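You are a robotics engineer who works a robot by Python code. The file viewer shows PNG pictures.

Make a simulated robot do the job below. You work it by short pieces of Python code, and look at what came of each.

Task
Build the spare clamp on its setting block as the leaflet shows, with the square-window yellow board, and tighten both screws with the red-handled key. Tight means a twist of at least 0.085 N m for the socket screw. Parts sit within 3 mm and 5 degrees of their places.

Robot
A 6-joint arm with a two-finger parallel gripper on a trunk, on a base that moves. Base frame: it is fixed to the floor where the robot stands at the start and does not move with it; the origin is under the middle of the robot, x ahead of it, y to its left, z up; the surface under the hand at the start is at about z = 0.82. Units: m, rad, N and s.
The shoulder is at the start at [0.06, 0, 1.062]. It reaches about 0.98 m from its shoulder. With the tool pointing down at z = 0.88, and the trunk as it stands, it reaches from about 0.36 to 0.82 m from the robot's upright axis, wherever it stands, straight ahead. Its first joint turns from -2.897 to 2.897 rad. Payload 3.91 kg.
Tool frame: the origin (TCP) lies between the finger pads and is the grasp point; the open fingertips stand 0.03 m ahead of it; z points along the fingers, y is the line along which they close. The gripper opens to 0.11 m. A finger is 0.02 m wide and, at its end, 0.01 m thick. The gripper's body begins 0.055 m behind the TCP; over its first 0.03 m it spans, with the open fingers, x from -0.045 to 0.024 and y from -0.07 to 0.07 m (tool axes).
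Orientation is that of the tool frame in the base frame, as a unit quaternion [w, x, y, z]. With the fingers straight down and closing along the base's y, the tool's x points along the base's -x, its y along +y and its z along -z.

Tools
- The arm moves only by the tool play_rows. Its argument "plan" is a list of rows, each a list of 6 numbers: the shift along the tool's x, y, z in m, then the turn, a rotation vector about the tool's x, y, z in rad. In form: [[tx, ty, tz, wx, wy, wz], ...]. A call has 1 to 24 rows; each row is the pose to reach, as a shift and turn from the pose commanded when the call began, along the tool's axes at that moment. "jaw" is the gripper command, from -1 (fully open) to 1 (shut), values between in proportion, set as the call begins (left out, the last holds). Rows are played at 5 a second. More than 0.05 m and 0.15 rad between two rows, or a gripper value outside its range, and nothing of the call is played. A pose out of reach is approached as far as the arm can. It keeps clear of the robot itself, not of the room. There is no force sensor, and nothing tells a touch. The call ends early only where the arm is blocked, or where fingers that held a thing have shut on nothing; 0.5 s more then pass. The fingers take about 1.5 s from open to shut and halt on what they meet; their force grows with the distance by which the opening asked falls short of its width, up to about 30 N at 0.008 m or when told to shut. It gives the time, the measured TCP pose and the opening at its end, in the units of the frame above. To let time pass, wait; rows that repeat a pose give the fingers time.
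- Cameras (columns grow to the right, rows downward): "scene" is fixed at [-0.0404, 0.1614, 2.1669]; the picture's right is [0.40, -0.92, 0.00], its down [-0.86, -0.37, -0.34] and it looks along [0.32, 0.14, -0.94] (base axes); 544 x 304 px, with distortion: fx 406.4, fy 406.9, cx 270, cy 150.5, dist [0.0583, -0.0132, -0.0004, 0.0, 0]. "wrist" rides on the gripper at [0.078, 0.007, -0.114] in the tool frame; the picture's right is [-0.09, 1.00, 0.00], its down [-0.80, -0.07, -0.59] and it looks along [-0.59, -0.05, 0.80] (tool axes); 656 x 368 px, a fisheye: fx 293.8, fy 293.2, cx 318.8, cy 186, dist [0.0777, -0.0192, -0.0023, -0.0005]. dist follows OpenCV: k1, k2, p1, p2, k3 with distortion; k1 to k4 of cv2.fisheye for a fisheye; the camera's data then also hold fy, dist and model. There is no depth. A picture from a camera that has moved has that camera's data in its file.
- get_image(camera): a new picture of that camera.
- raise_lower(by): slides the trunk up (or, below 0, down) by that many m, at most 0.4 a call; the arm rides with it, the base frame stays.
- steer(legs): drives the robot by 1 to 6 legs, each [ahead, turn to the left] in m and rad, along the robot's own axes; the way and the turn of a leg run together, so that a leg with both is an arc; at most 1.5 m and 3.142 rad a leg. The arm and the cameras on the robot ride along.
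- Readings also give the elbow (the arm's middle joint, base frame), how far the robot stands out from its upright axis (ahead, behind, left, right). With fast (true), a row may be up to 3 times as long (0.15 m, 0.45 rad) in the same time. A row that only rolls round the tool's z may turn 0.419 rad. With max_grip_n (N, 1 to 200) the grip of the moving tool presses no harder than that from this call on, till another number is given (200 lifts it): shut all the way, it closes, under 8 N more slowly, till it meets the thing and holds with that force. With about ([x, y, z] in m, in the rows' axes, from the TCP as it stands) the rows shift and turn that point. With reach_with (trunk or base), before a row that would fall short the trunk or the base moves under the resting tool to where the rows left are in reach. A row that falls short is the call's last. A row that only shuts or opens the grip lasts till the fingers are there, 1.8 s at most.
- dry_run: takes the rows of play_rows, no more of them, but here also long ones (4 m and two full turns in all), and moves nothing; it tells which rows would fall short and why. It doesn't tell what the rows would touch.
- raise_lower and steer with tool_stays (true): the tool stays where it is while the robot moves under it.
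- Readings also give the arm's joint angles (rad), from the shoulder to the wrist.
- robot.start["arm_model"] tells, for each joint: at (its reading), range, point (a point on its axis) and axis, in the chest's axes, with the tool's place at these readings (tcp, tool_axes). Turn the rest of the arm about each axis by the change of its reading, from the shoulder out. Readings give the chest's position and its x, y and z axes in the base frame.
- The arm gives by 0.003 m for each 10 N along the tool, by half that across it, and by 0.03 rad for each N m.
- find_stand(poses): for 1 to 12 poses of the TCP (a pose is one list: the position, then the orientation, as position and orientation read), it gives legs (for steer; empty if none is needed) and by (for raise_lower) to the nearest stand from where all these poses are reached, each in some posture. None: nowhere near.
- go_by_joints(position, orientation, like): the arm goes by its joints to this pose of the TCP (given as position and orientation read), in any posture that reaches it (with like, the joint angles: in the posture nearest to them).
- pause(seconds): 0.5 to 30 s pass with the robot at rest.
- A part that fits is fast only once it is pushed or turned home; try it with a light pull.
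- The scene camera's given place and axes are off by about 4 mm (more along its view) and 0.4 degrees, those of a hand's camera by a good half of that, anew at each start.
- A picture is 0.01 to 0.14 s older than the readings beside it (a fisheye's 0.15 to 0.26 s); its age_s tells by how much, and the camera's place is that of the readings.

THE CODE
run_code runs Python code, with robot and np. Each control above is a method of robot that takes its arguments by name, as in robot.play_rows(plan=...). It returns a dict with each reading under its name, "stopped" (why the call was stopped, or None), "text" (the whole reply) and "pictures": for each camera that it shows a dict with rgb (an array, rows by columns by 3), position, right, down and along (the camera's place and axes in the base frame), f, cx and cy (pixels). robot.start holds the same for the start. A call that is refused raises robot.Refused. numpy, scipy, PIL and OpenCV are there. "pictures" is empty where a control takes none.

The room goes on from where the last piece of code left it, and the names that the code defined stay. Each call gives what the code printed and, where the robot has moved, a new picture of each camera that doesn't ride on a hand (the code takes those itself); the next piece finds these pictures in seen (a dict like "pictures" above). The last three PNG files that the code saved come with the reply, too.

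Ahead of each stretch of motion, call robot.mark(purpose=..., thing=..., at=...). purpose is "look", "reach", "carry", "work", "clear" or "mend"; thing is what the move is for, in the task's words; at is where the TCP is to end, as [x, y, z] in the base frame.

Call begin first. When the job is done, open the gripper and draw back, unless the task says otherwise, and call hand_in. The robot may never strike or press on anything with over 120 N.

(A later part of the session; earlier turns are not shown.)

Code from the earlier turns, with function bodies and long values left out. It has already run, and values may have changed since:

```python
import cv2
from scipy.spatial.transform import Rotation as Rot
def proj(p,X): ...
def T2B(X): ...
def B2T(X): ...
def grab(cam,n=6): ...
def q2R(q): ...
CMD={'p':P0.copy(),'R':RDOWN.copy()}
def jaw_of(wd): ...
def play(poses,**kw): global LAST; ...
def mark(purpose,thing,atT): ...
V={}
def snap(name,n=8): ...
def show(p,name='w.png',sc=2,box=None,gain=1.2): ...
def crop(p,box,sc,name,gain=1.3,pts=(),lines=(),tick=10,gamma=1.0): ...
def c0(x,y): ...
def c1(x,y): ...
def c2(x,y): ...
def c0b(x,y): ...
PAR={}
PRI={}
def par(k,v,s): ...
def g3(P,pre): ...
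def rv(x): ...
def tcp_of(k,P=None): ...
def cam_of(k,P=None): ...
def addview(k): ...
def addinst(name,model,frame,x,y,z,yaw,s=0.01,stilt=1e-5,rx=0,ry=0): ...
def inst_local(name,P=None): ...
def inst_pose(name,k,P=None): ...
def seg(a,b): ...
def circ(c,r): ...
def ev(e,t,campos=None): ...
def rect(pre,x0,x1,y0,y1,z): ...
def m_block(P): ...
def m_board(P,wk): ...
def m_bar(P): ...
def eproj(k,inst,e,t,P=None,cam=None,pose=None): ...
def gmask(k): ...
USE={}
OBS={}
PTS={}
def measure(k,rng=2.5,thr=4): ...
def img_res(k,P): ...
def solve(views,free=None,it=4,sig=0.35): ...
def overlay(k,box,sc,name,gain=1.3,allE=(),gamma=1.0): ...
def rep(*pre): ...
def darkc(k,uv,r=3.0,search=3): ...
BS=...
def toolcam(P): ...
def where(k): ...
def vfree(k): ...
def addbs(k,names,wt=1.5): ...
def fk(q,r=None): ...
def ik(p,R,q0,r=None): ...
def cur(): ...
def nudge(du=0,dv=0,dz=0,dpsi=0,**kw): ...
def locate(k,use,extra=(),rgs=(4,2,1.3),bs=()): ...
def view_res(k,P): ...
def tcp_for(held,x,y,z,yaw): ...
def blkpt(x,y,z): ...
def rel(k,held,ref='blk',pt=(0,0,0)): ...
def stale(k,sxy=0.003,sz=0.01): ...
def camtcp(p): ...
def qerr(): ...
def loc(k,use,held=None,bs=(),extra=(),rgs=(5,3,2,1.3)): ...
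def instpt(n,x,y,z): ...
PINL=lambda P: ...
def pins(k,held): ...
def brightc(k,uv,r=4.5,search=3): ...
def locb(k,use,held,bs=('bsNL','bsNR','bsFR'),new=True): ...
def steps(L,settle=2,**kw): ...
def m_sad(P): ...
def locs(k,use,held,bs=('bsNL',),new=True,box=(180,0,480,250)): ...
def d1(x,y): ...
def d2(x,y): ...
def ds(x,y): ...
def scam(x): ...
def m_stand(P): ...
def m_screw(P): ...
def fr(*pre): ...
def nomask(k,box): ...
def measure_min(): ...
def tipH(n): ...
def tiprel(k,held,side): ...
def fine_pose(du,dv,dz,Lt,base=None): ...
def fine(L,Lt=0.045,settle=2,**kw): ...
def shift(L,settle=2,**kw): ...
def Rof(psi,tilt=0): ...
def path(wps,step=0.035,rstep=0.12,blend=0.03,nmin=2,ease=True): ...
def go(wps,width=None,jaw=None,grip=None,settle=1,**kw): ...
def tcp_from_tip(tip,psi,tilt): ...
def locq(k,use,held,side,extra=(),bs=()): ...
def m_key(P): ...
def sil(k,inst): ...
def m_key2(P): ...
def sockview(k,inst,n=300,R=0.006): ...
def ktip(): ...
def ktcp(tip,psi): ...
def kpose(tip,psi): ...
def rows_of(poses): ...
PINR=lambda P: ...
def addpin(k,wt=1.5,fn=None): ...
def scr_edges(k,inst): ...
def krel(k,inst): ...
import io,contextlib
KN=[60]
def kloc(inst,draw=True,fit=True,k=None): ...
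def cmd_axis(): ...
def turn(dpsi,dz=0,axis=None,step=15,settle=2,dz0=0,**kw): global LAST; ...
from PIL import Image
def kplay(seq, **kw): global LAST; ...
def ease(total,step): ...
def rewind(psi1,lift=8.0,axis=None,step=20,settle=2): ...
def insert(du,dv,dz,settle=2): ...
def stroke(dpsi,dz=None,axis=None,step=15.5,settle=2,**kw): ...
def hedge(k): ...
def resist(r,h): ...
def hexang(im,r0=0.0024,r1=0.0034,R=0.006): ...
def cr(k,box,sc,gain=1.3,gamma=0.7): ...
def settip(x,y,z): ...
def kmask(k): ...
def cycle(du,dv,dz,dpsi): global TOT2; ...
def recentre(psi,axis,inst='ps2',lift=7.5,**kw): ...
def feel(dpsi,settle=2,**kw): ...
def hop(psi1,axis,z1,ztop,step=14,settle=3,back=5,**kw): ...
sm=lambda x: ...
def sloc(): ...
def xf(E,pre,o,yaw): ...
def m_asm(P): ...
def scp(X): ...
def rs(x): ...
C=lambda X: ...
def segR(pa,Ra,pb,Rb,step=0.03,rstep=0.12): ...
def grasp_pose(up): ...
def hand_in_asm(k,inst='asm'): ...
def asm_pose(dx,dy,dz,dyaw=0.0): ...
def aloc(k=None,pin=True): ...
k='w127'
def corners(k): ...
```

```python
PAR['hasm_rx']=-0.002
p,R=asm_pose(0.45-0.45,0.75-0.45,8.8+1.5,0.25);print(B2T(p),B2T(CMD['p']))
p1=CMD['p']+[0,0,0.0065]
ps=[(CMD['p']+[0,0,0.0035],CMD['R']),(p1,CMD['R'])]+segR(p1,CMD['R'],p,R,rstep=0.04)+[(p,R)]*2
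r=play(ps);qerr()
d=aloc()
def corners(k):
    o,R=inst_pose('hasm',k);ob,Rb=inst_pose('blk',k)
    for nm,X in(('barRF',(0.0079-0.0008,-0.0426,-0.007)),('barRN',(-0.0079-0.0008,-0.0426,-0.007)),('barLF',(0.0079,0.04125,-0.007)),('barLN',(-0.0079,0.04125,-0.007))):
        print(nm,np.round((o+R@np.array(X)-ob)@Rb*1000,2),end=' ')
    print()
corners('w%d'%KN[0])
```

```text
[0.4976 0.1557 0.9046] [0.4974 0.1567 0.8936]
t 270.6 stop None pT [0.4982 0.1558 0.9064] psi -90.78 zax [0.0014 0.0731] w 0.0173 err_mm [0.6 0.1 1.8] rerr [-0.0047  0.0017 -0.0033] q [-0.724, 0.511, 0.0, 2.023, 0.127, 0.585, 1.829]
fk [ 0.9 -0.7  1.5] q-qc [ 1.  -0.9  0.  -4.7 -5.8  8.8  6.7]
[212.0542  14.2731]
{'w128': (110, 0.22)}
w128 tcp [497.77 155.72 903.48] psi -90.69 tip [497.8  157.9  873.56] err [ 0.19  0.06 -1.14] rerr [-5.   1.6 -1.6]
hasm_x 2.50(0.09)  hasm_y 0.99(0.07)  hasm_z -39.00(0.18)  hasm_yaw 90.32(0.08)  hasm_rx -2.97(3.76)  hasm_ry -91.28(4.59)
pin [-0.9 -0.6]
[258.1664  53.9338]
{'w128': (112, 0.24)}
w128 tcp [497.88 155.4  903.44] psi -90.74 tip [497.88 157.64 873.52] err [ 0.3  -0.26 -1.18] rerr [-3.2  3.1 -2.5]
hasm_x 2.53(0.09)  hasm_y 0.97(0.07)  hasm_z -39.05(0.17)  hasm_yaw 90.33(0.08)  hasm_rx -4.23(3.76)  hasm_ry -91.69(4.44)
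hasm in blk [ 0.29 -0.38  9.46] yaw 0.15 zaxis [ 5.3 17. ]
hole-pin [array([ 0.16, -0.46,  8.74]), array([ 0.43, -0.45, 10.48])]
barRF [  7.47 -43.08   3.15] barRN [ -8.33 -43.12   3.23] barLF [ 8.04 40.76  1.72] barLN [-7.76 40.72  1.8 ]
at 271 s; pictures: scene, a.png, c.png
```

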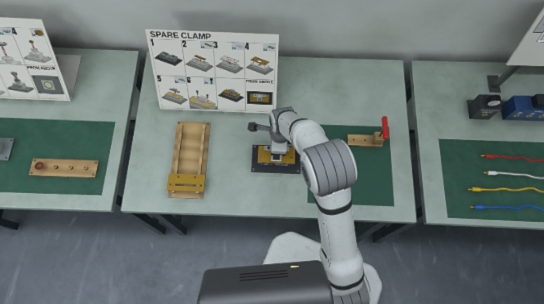

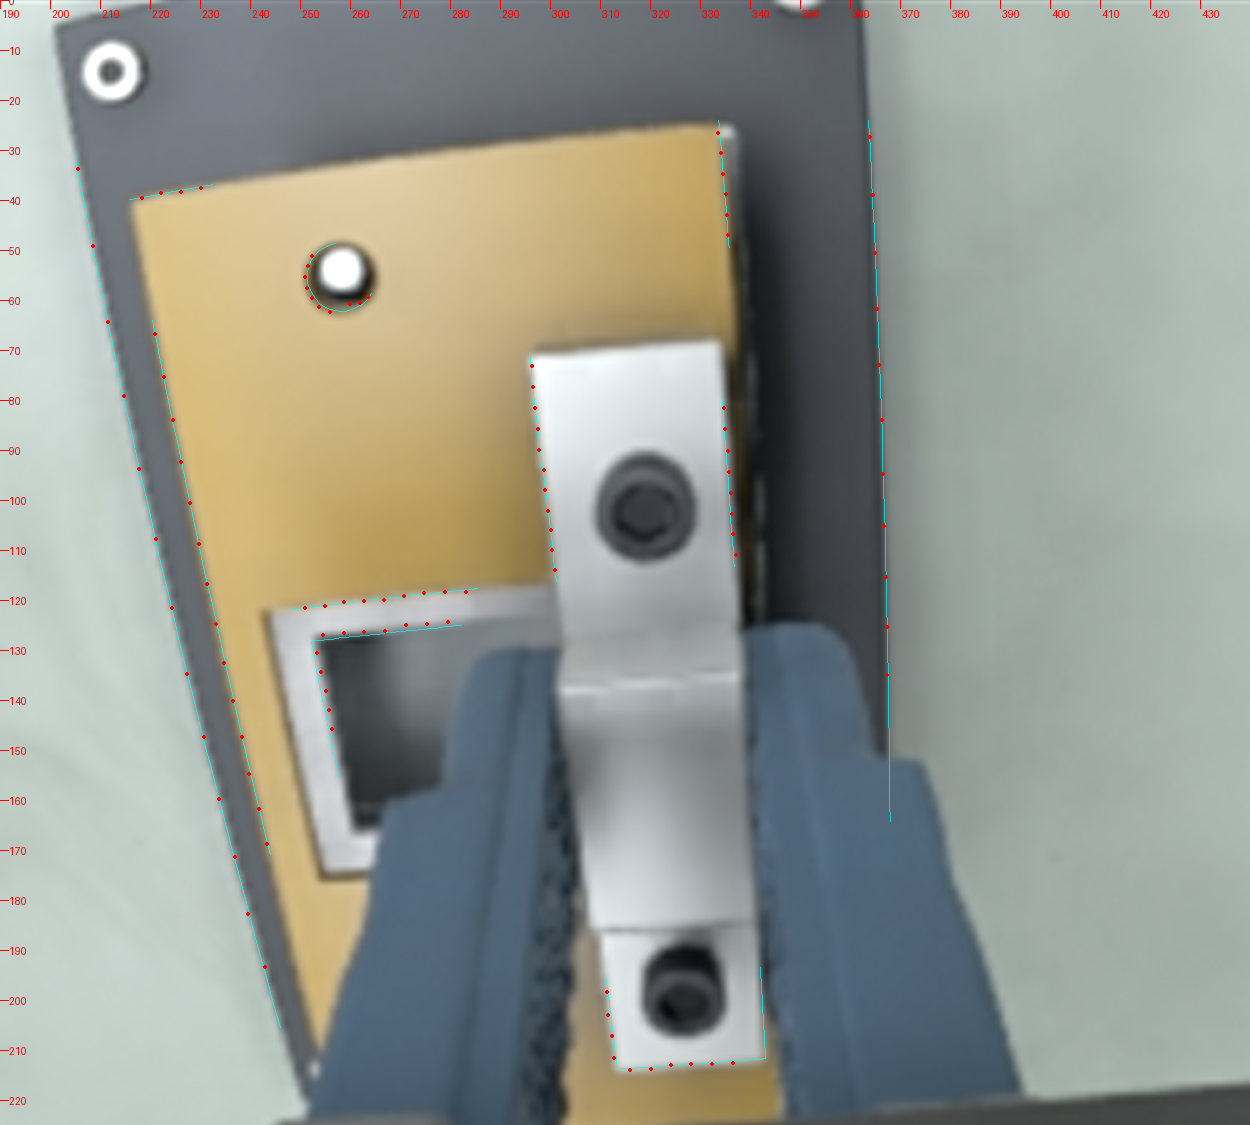

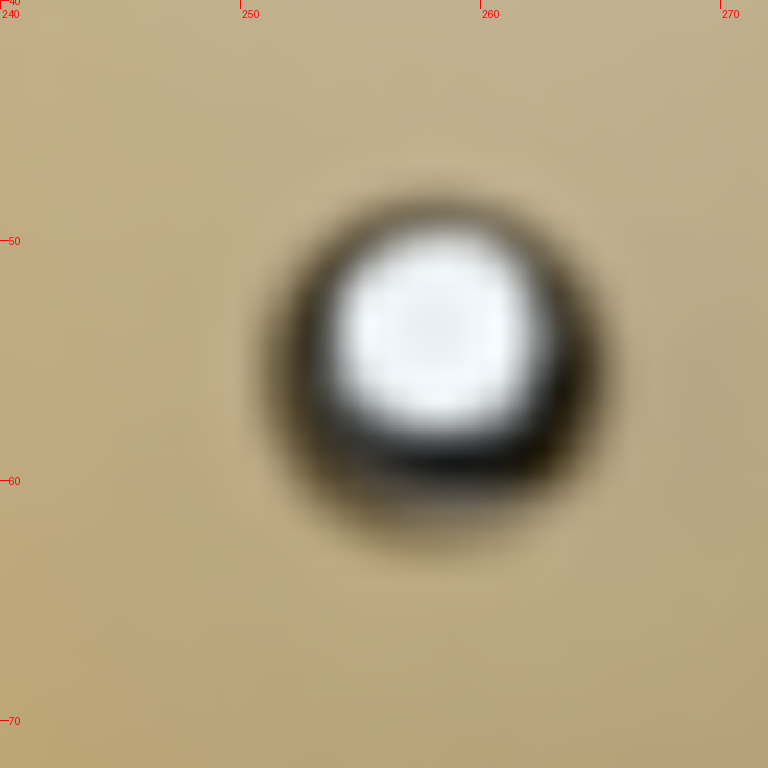

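```python
PAR['hasm_rx']=-0.002;PAR['hasm_ry']=-0.088
ps=[asm_pose(0.45-0.3,0.75+0.15,zz,0.25) for zz in(9.8,8.2,6.2,4.5,4.5,4.5)]
r=play(ps);qerr()
d=aloc();corners('w%d'%KN[0])
```

```text
t 272.0 stop None pT [0.4992 0.1557 0.8982] psi -90.69 zax [0.0001 0.0892] w 0.0173 err_mm [ 1.6 -0.5 -0.3] rerr [ 0.0014  0.0029 -0.0009] q [-0.719, 0.525, 0.0, 2.026, 0.154, 0.567, 1.801]
fk [ 0.9 -1.   0.6] q-qc [ 2.9  0.9  0.  -4.3 -0.3  7.5  0.4]
[209.5601  16.4685]
{'w129': (100, 0.28)}
w129 tcp [498.36 155.85 898.17] psi -90.66 tip [498.36 158.53 868.29] err [ 0.73 -0.31 -0.3 ] rerr [ 1.3  2.9 -0.4]
hasm_x 2.55(0.09)  hasm_y 0.93(0.07)  hasm_z -39.14(0.18)  hasm_yaw 90.28(0.08)  hasm_rx -4.74(3.76)  hasm_ry -96.00(4.41)
pin [0.  0.1]
[256.4859  57.2339]
{'w129': (102, 0.25)}
w129 tcp [498.36 155.9  898.1 ] psi -90.65 tip [498.35 158.56 868.22] err [ 0.73 -0.26 -0.37] rerr [ 1.1  3.2 -0.3]
hasm_x 2.56(0.09)  hasm_y 0.94(0.07)  hasm_z -39.15(0.17)  hasm_yaw 90.28(0.08)  hasm_rx -4.60(3.76)  hasm_ry -95.39(4.38)
hasm in blk [0.73 0.66 4.04] yaw 0.20 zaxis [5.8 6.4]
hole-pin [array([0.55, 0.56, 3.87]), array([0.91, 0.57, 4.52])]
barRF [  7.94 -41.96  -2.74] barRN [ -7.86 -42.01  -2.64] barLF [ 8.44 41.89 -3.27] barLN [-7.36 41.84 -3.18]
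at 272 s; pictures: scene, a.png, c.png
```

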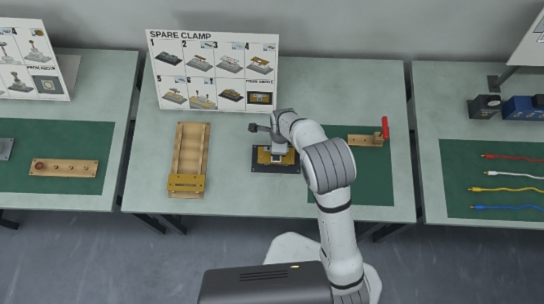

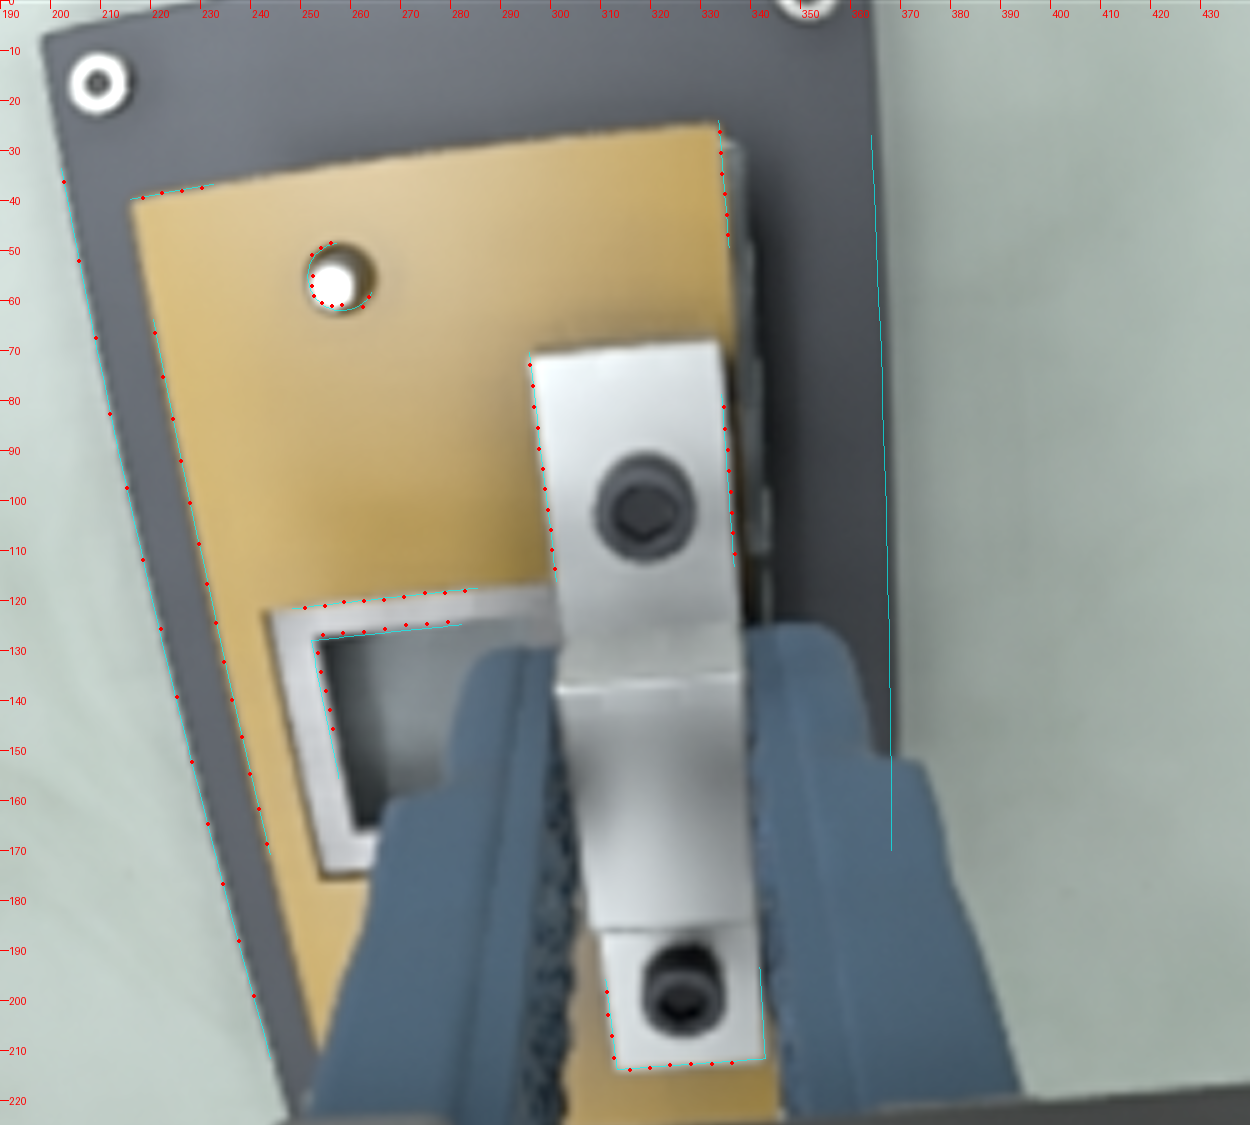

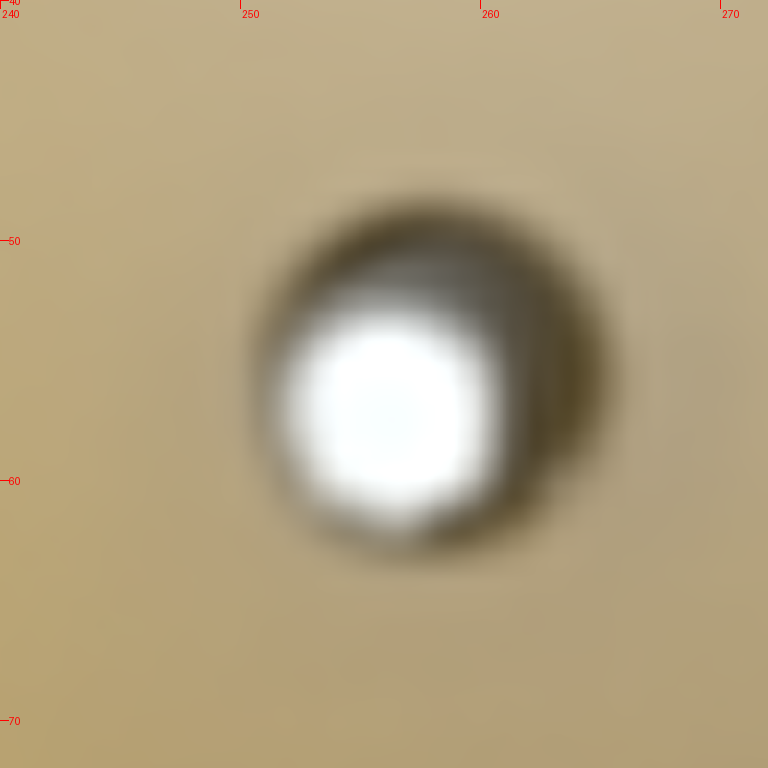

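```python
r=shift([(-0.2,-0.1,-2.5),(-0.3,-0.1,-4.6),(-0.3,-0.1,-5.9)],settle=2)
d=aloc();corners('w%d'%KN[0])
```

```text
t 273.0 stop None pT [0.4986 0.1557 0.8941] psi -90.69 zax [0.0013 0.0876] w 0.0173 err_mm [ 1.3 -0.3  1.5] rerr [-0.0003  0.0018 -0.001 ] q [-0.721, 0.532, 0.0, 2.028, 0.152, 0.557, 1.803]
fk [ 0.8 -0.5  2.8] q-qc [ 0.8 -3.8  0.  -4.7 -6.  11.2  6.8]
[206.8564  16.3905]
{'w130': (110, 0.23)}
w130 tcp [497.58 156.01 892.59] psi -90.70 tip [497.61 158.61 862.7 ] err [ 0.26 -0.05  0.02] rerr [-1.1  2.2 -1.1]
hasm_x 2.65(0.09)  hasm_y 0.97(0.07)  hasm_z -39.18(0.17)  hasm_yaw 90.31(0.08)  hasm_rx -2.74(3.77)  hasm_ry -98.61(4.50)
pin [-0.5 -0.4]
[255.0124  58.1884]
{'w130': (110, 0.24)}
w130 tcp [497.72 155.77 892.56] psi -90.79 tip [497.69 158.4  862.68] err [ 0.39 -0.29 -0.  ] rerr [-0.1  4.2 -2.6]
hasm_x 2.67(0.09)  hasm_y 0.97(0.07)  hasm_z -39.18(0.17)  hasm_yaw 90.29(0.08)  hasm_rx -2.25(3.77)  hasm_ry -98.94(4.49)
hasm in blk [ 0.08  0.38 -1.55] yaw 0.07 zaxis [ 4.5 11.1]
hole-pin [array([ 0.02,  0.34, -1.98]), array([ 0.15,  0.34, -0.85])]
barRF [  7.21 -42.29  -8.11] barRN [ -8.59 -42.31  -8.03] barLF [ 7.9  41.56 -9.04] barLN [-7.9  41.54 -8.97]
at 273 s; pictures: scene, a.png, c.png
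```

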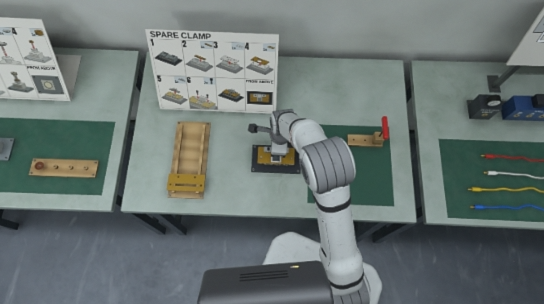

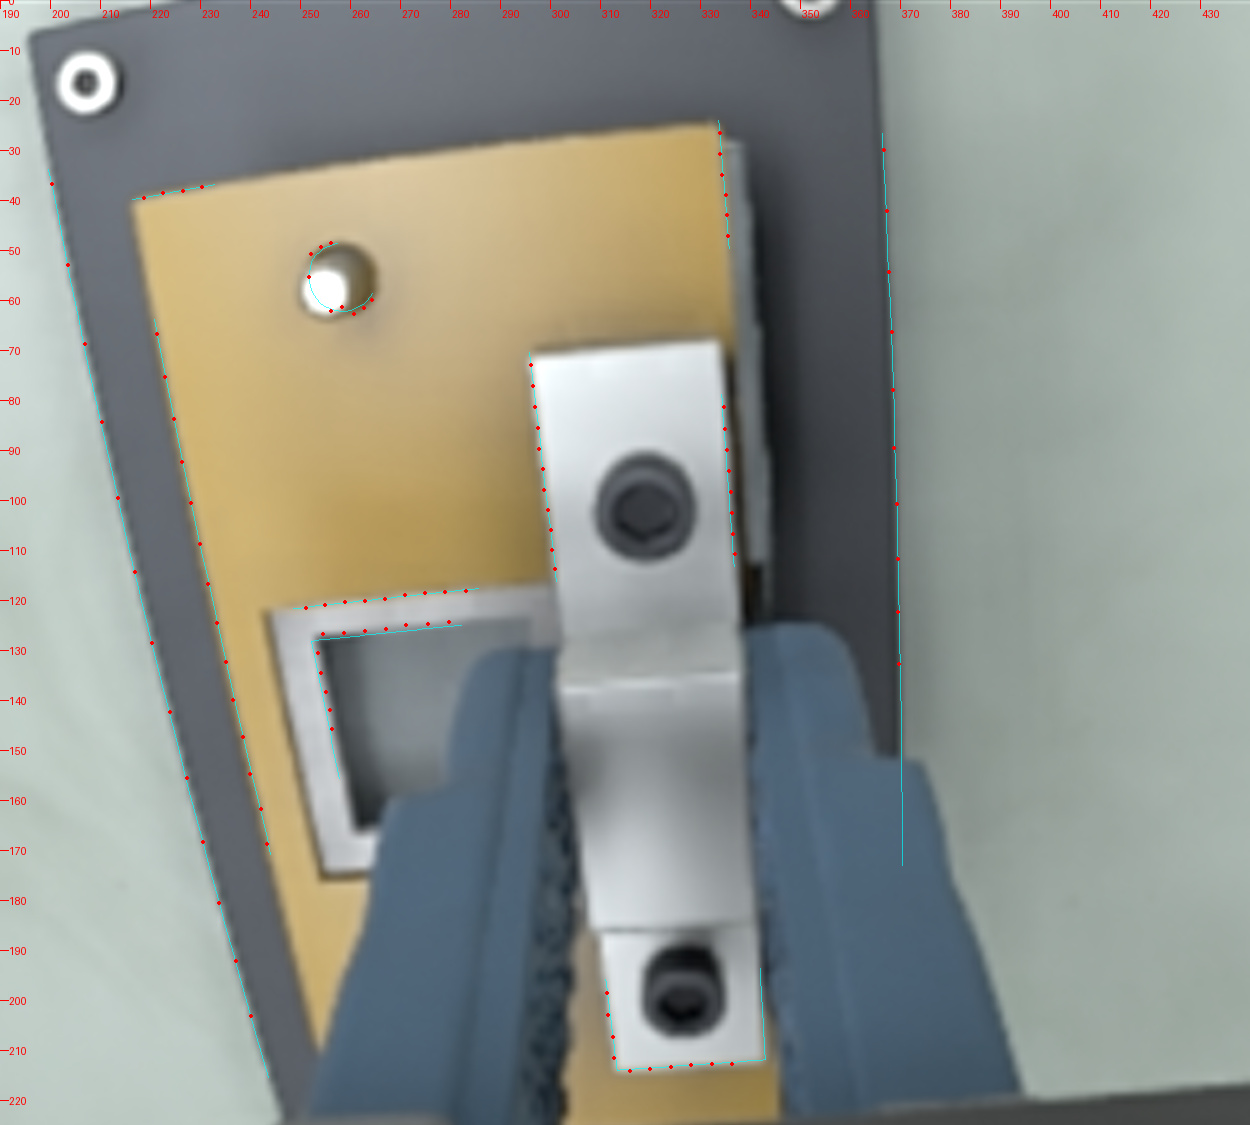

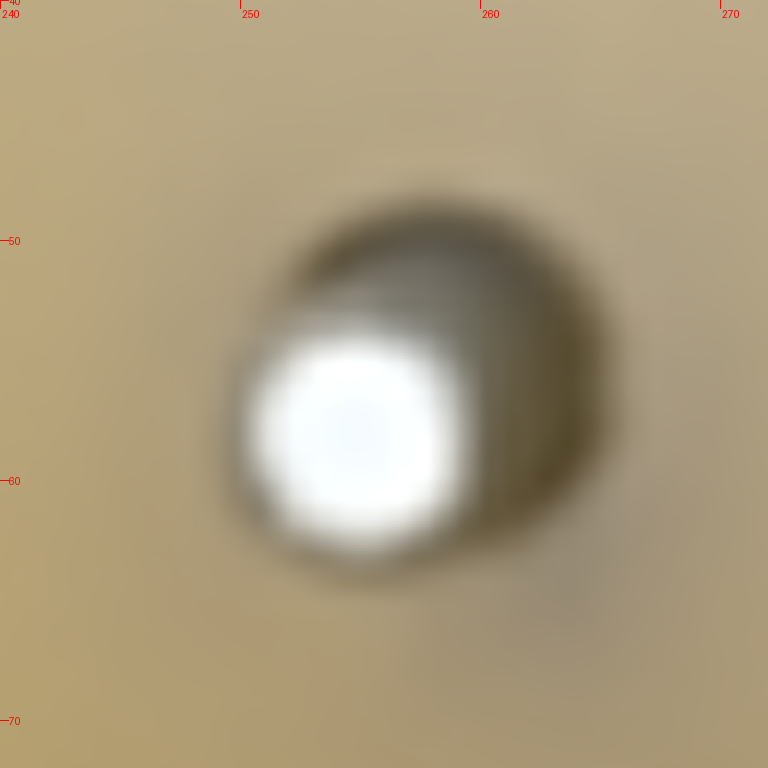

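```python
def sockim(k,inst,side,n=300,Rr=0.006):
    o,R=inst_pose(inst,k);c=np.array([-0.00067,-0.0288,0.0186]) if side<0 else np.array([-0.00014,0.02743,0.0186])
    t=(np.arange(n)-n/2+.5)*2*Rr/n;X,Y=np.meshgrid(-t,-t,indexing='ij');P_=np.stack([X+c[0],Y+c[1],np.full_like(X,c[2])],-1)
    uv=proj(cam_of(k),o+P_@R.T).astype(np.float32);im=cv2.remap(np.asarray(V[k]['rgb'],np.float32),uv[...,0],uv[...,1],cv2.INTER_CUBIC)@np.array([.3,.55,.15],np.float32)
    m=np.hypot(X,Y)<0.0037;lo,hi=im[m].min(),im[m].max();return np.clip((im-lo)/(hi-lo+1e-6)*220,0,255)
rowsI=[]
for side in(1,-1):
    rowsI.append(np.hstack([sockim(k,i,side) for k,i in(('w114','asm0'),('w122','asm'),('w123','asm'),('w126','hasm'),('w130','hasm'))]))
Image.fromarray(np.vstack(rowsI).astype(np.uint8)).save('a.png')
ims=[]
sv1=(PAR['ps1_x'],PAR['ps1_y'])
for k in('w89','w90','w92','w96','w103'):
    with contextlib.redirect_stdout(io.StringIO()):kloc('ps1',draw=False,k=k)
    ims.append(sockview(k,'ps1'))
Image.fromarray(np.hstack(ims).astype(np.uint8)).save('c.png')
```

```text
at 273 s; pictures: a.png, c.png
```

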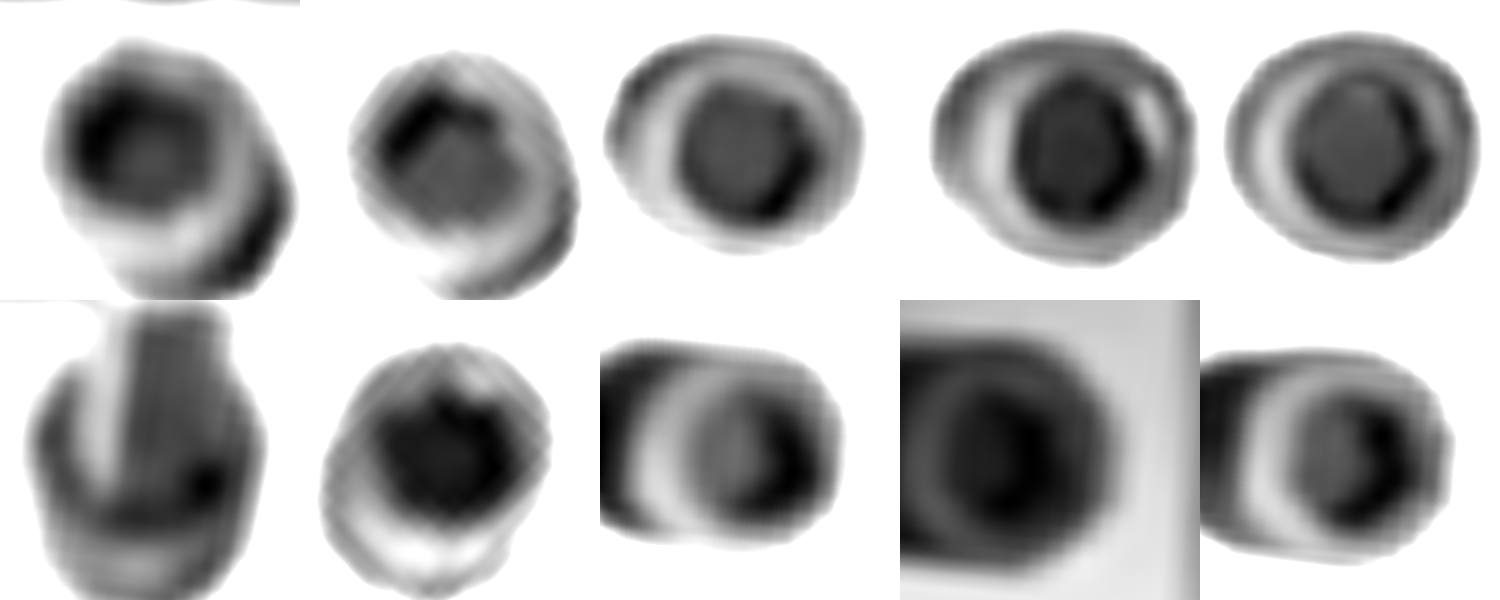

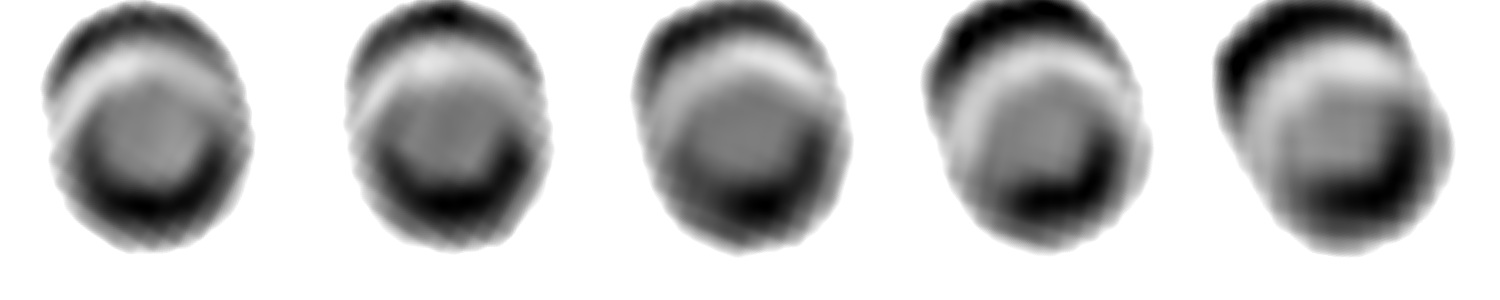

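```python
c=B2T(CMD['p']);END=np.array([0.475,0.185,1.02])
mark('clear','spare clamp on its setting block',END)
R0=CMD['R'];p0=CMD['p'];p1=p0+[0,0,0.028]
ps=[(p0,R0),(p0,R0),(p0,R0),(p0+[0,0,0.004],R0),(p0+[0,0,0.014],R0),(p1,R0)]
r=play(ps[:1],jaw=jaw_of(0.045))
assert r['gripper_width']>0.03
pe=T2B(END);Re=Rof(-90.5,0);w_=Rot.from_matrix(Re@R0.T).as_rotvec()
ps=[(p0+[0,0,0.005],R0),(p0+[0,0,0.016],R0),(p0+[0,0,0.033],R0)];p1=ps[-1][0]
for s in(0.22,0.46,0.7,0.9,1.0):
    q=p1+(pe-p1)*s;q[:2]=p1[:2]+(pe-p1)[:2]*s**1.5;ps.append((q,rv(w_*s)@R0))
r=play(ps+[ps[-1]]*2,jaw=-1);CMD['psi']=-90.5;CMD['tilt']=0
KN[0]+=1;k='w%d'%KN[0];snap(k,10);addview(k);stale(k,0.002,0.003);print(k)
crop(V[k],(270,0,430,160),7,'a.png',1.3,gamma=0.8)
S=grab('scene',20);crop(S,(150,100,410,215),5,'c.png',1.2,gamma=0.85)
```

```text
t 273.8 stop None pT [0.4988 0.1562 0.8924] psi -90.69 zax [0.0013 0.0876] w 0.0452 err_mm [ 1.4  0.1 -0.2] rerr [-0.0003  0.0018 -0.001 ] q [-0.721, 0.536, 0.0, 2.028, 0.152, 0.553, 1.803]
t 275.9 stop None pT [0.4781 0.1851 1.02  ] psi -90.78 zax [0.0022 0.0039] w 0.1099 err_mm [3.1 0.1 0. ] rerr [ 0.0039 -0.0022 -0.0049] q [-0.831, 0.312, 0.0, 1.944, 0.002, 0.881, 2.039]
w131
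at 276 s; pictures: scene, a.png, c.png
```

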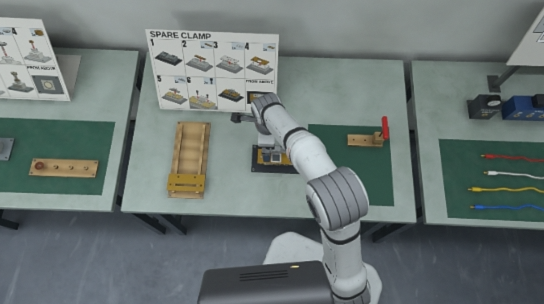

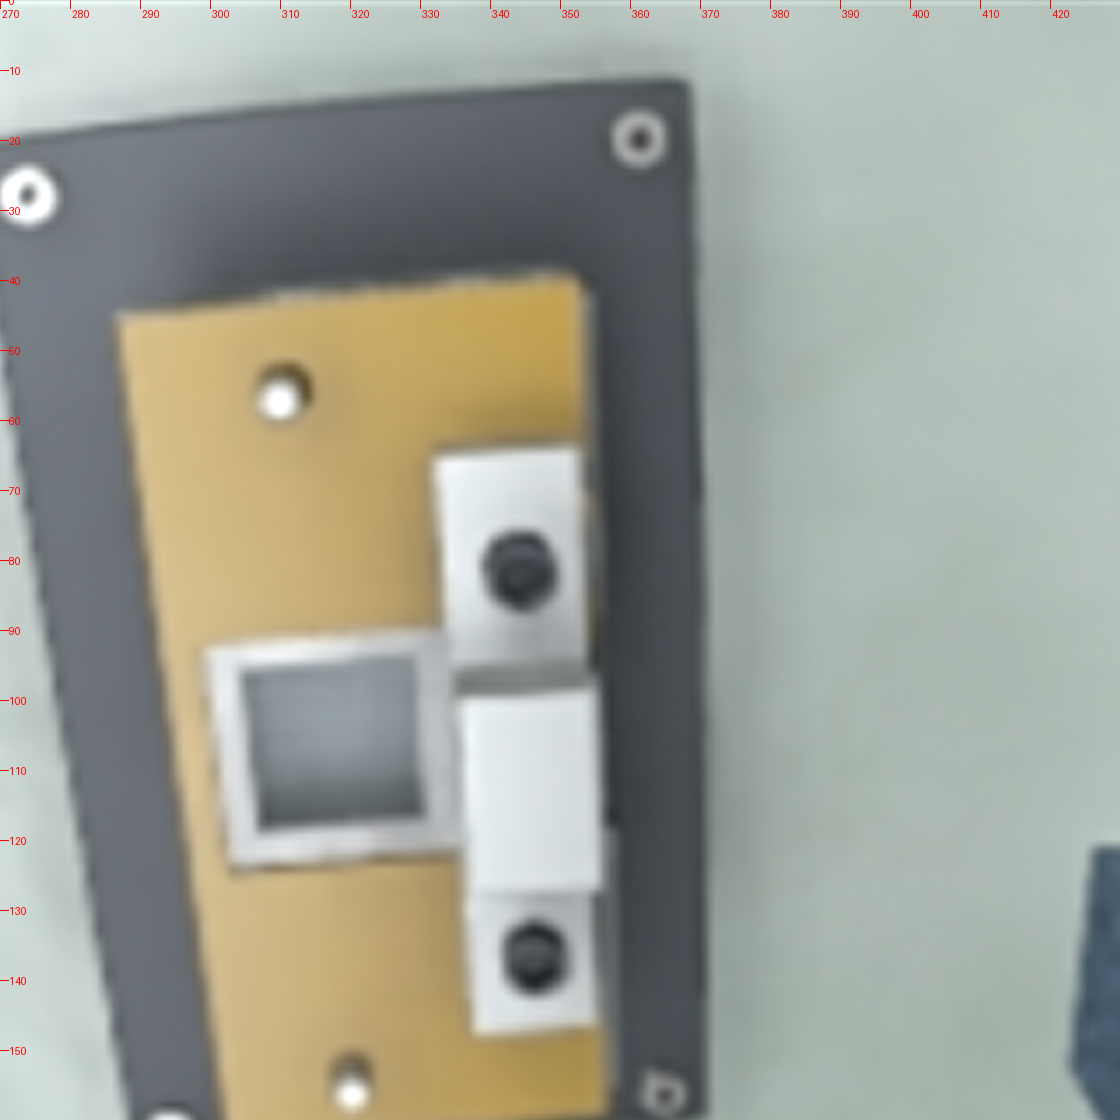

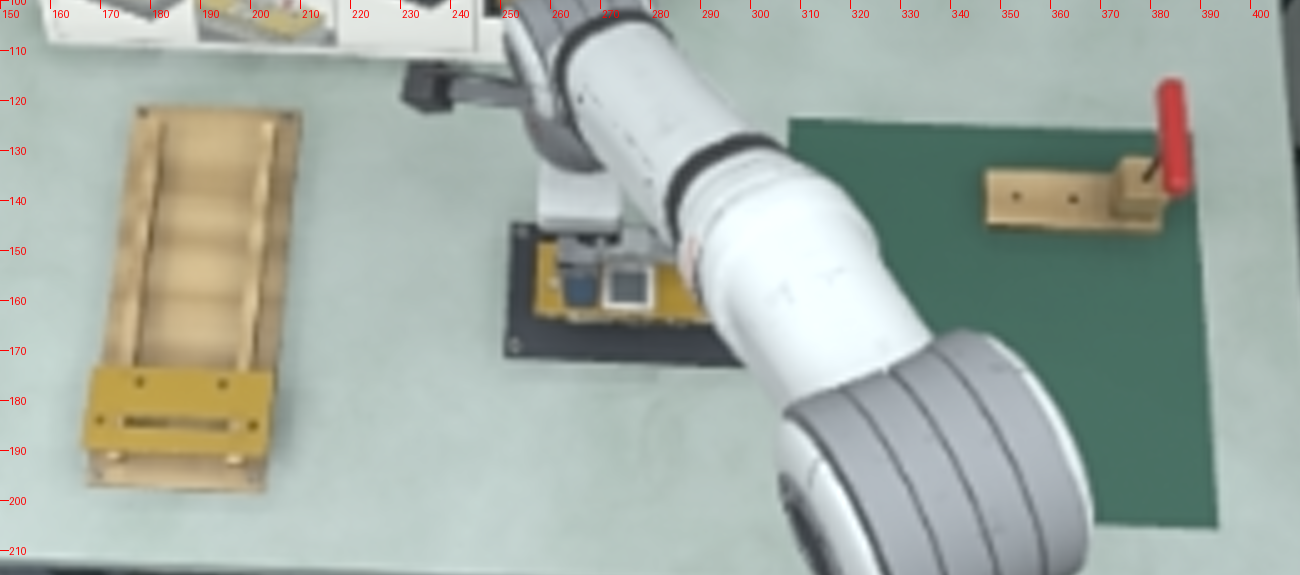

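```python
k='w131';PRI[k+'_rz']=(0,0.01)
addinst('asmF','asm','T',*g3(PAR,'blk_'),-0.5,s=0.003,stilt=0.03)
PTS[k]=[];OBS[k]={};o,R=inst_pose('blk',k);c=cam_of(k)
for n in BS:
    uv=proj(c,o+R@np.array(BS[n](PAR)));PTS[k].append(('blk',BS[n],darkc(k,brightc(k,uv,3.5,5),2.2,1.5),1.5))
solve([k],vfree(k))
locate(k,{'blk':'PN PF PR QL','asmF':'yoN yoL:0:0.25 yoR ywL wwN wwL wwF seR snL:0.3:1 snR:0.4:1 sfL:0.3:1 sfR:0.4:1'},extra=('asmF_',),rgs=(2,1.3));rel(k,'asmF')
addpin(k,1,PINL);addpin(k,1,PINR)
overlay(k,(255,0,415,185),6,'a.png',1.2)
```

```text
{'w131': (133, 0.21)}
w131 tcp [ 478.22  185.43 1019.91] psi -90.70 tip [478.3  185.54 989.91] err [ 3.22  0.43 -0.09] rerr [ 3.6 -2.8 -3.5]
asmF_x 499.26(0.14)  asmF_y 156.72(0.27)  asmF_z 855.65(0.72)  asmF_yaw -0.85(0.12)  asmF_rx 13.80(6.40)  asmF_ry -11.18(9.15)
asmF in blk [0.73 0.57 0.8 ] yaw -0.30 zaxis [-11.  -13.9]
pin [0.3 0.1]
pin [0.1 0. ]
at 276 s; pictures: a.png
```

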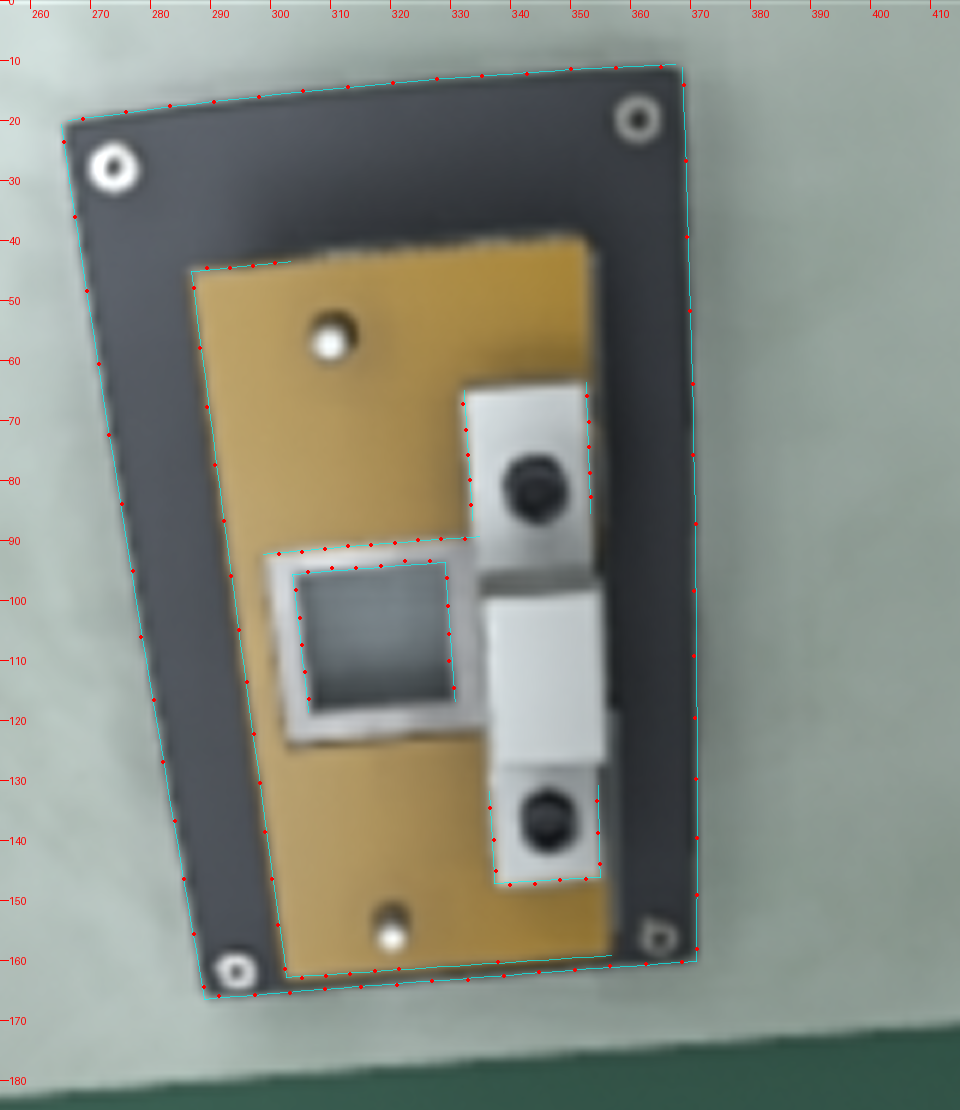

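Request:
hand_in()

```text
Handed in.
```

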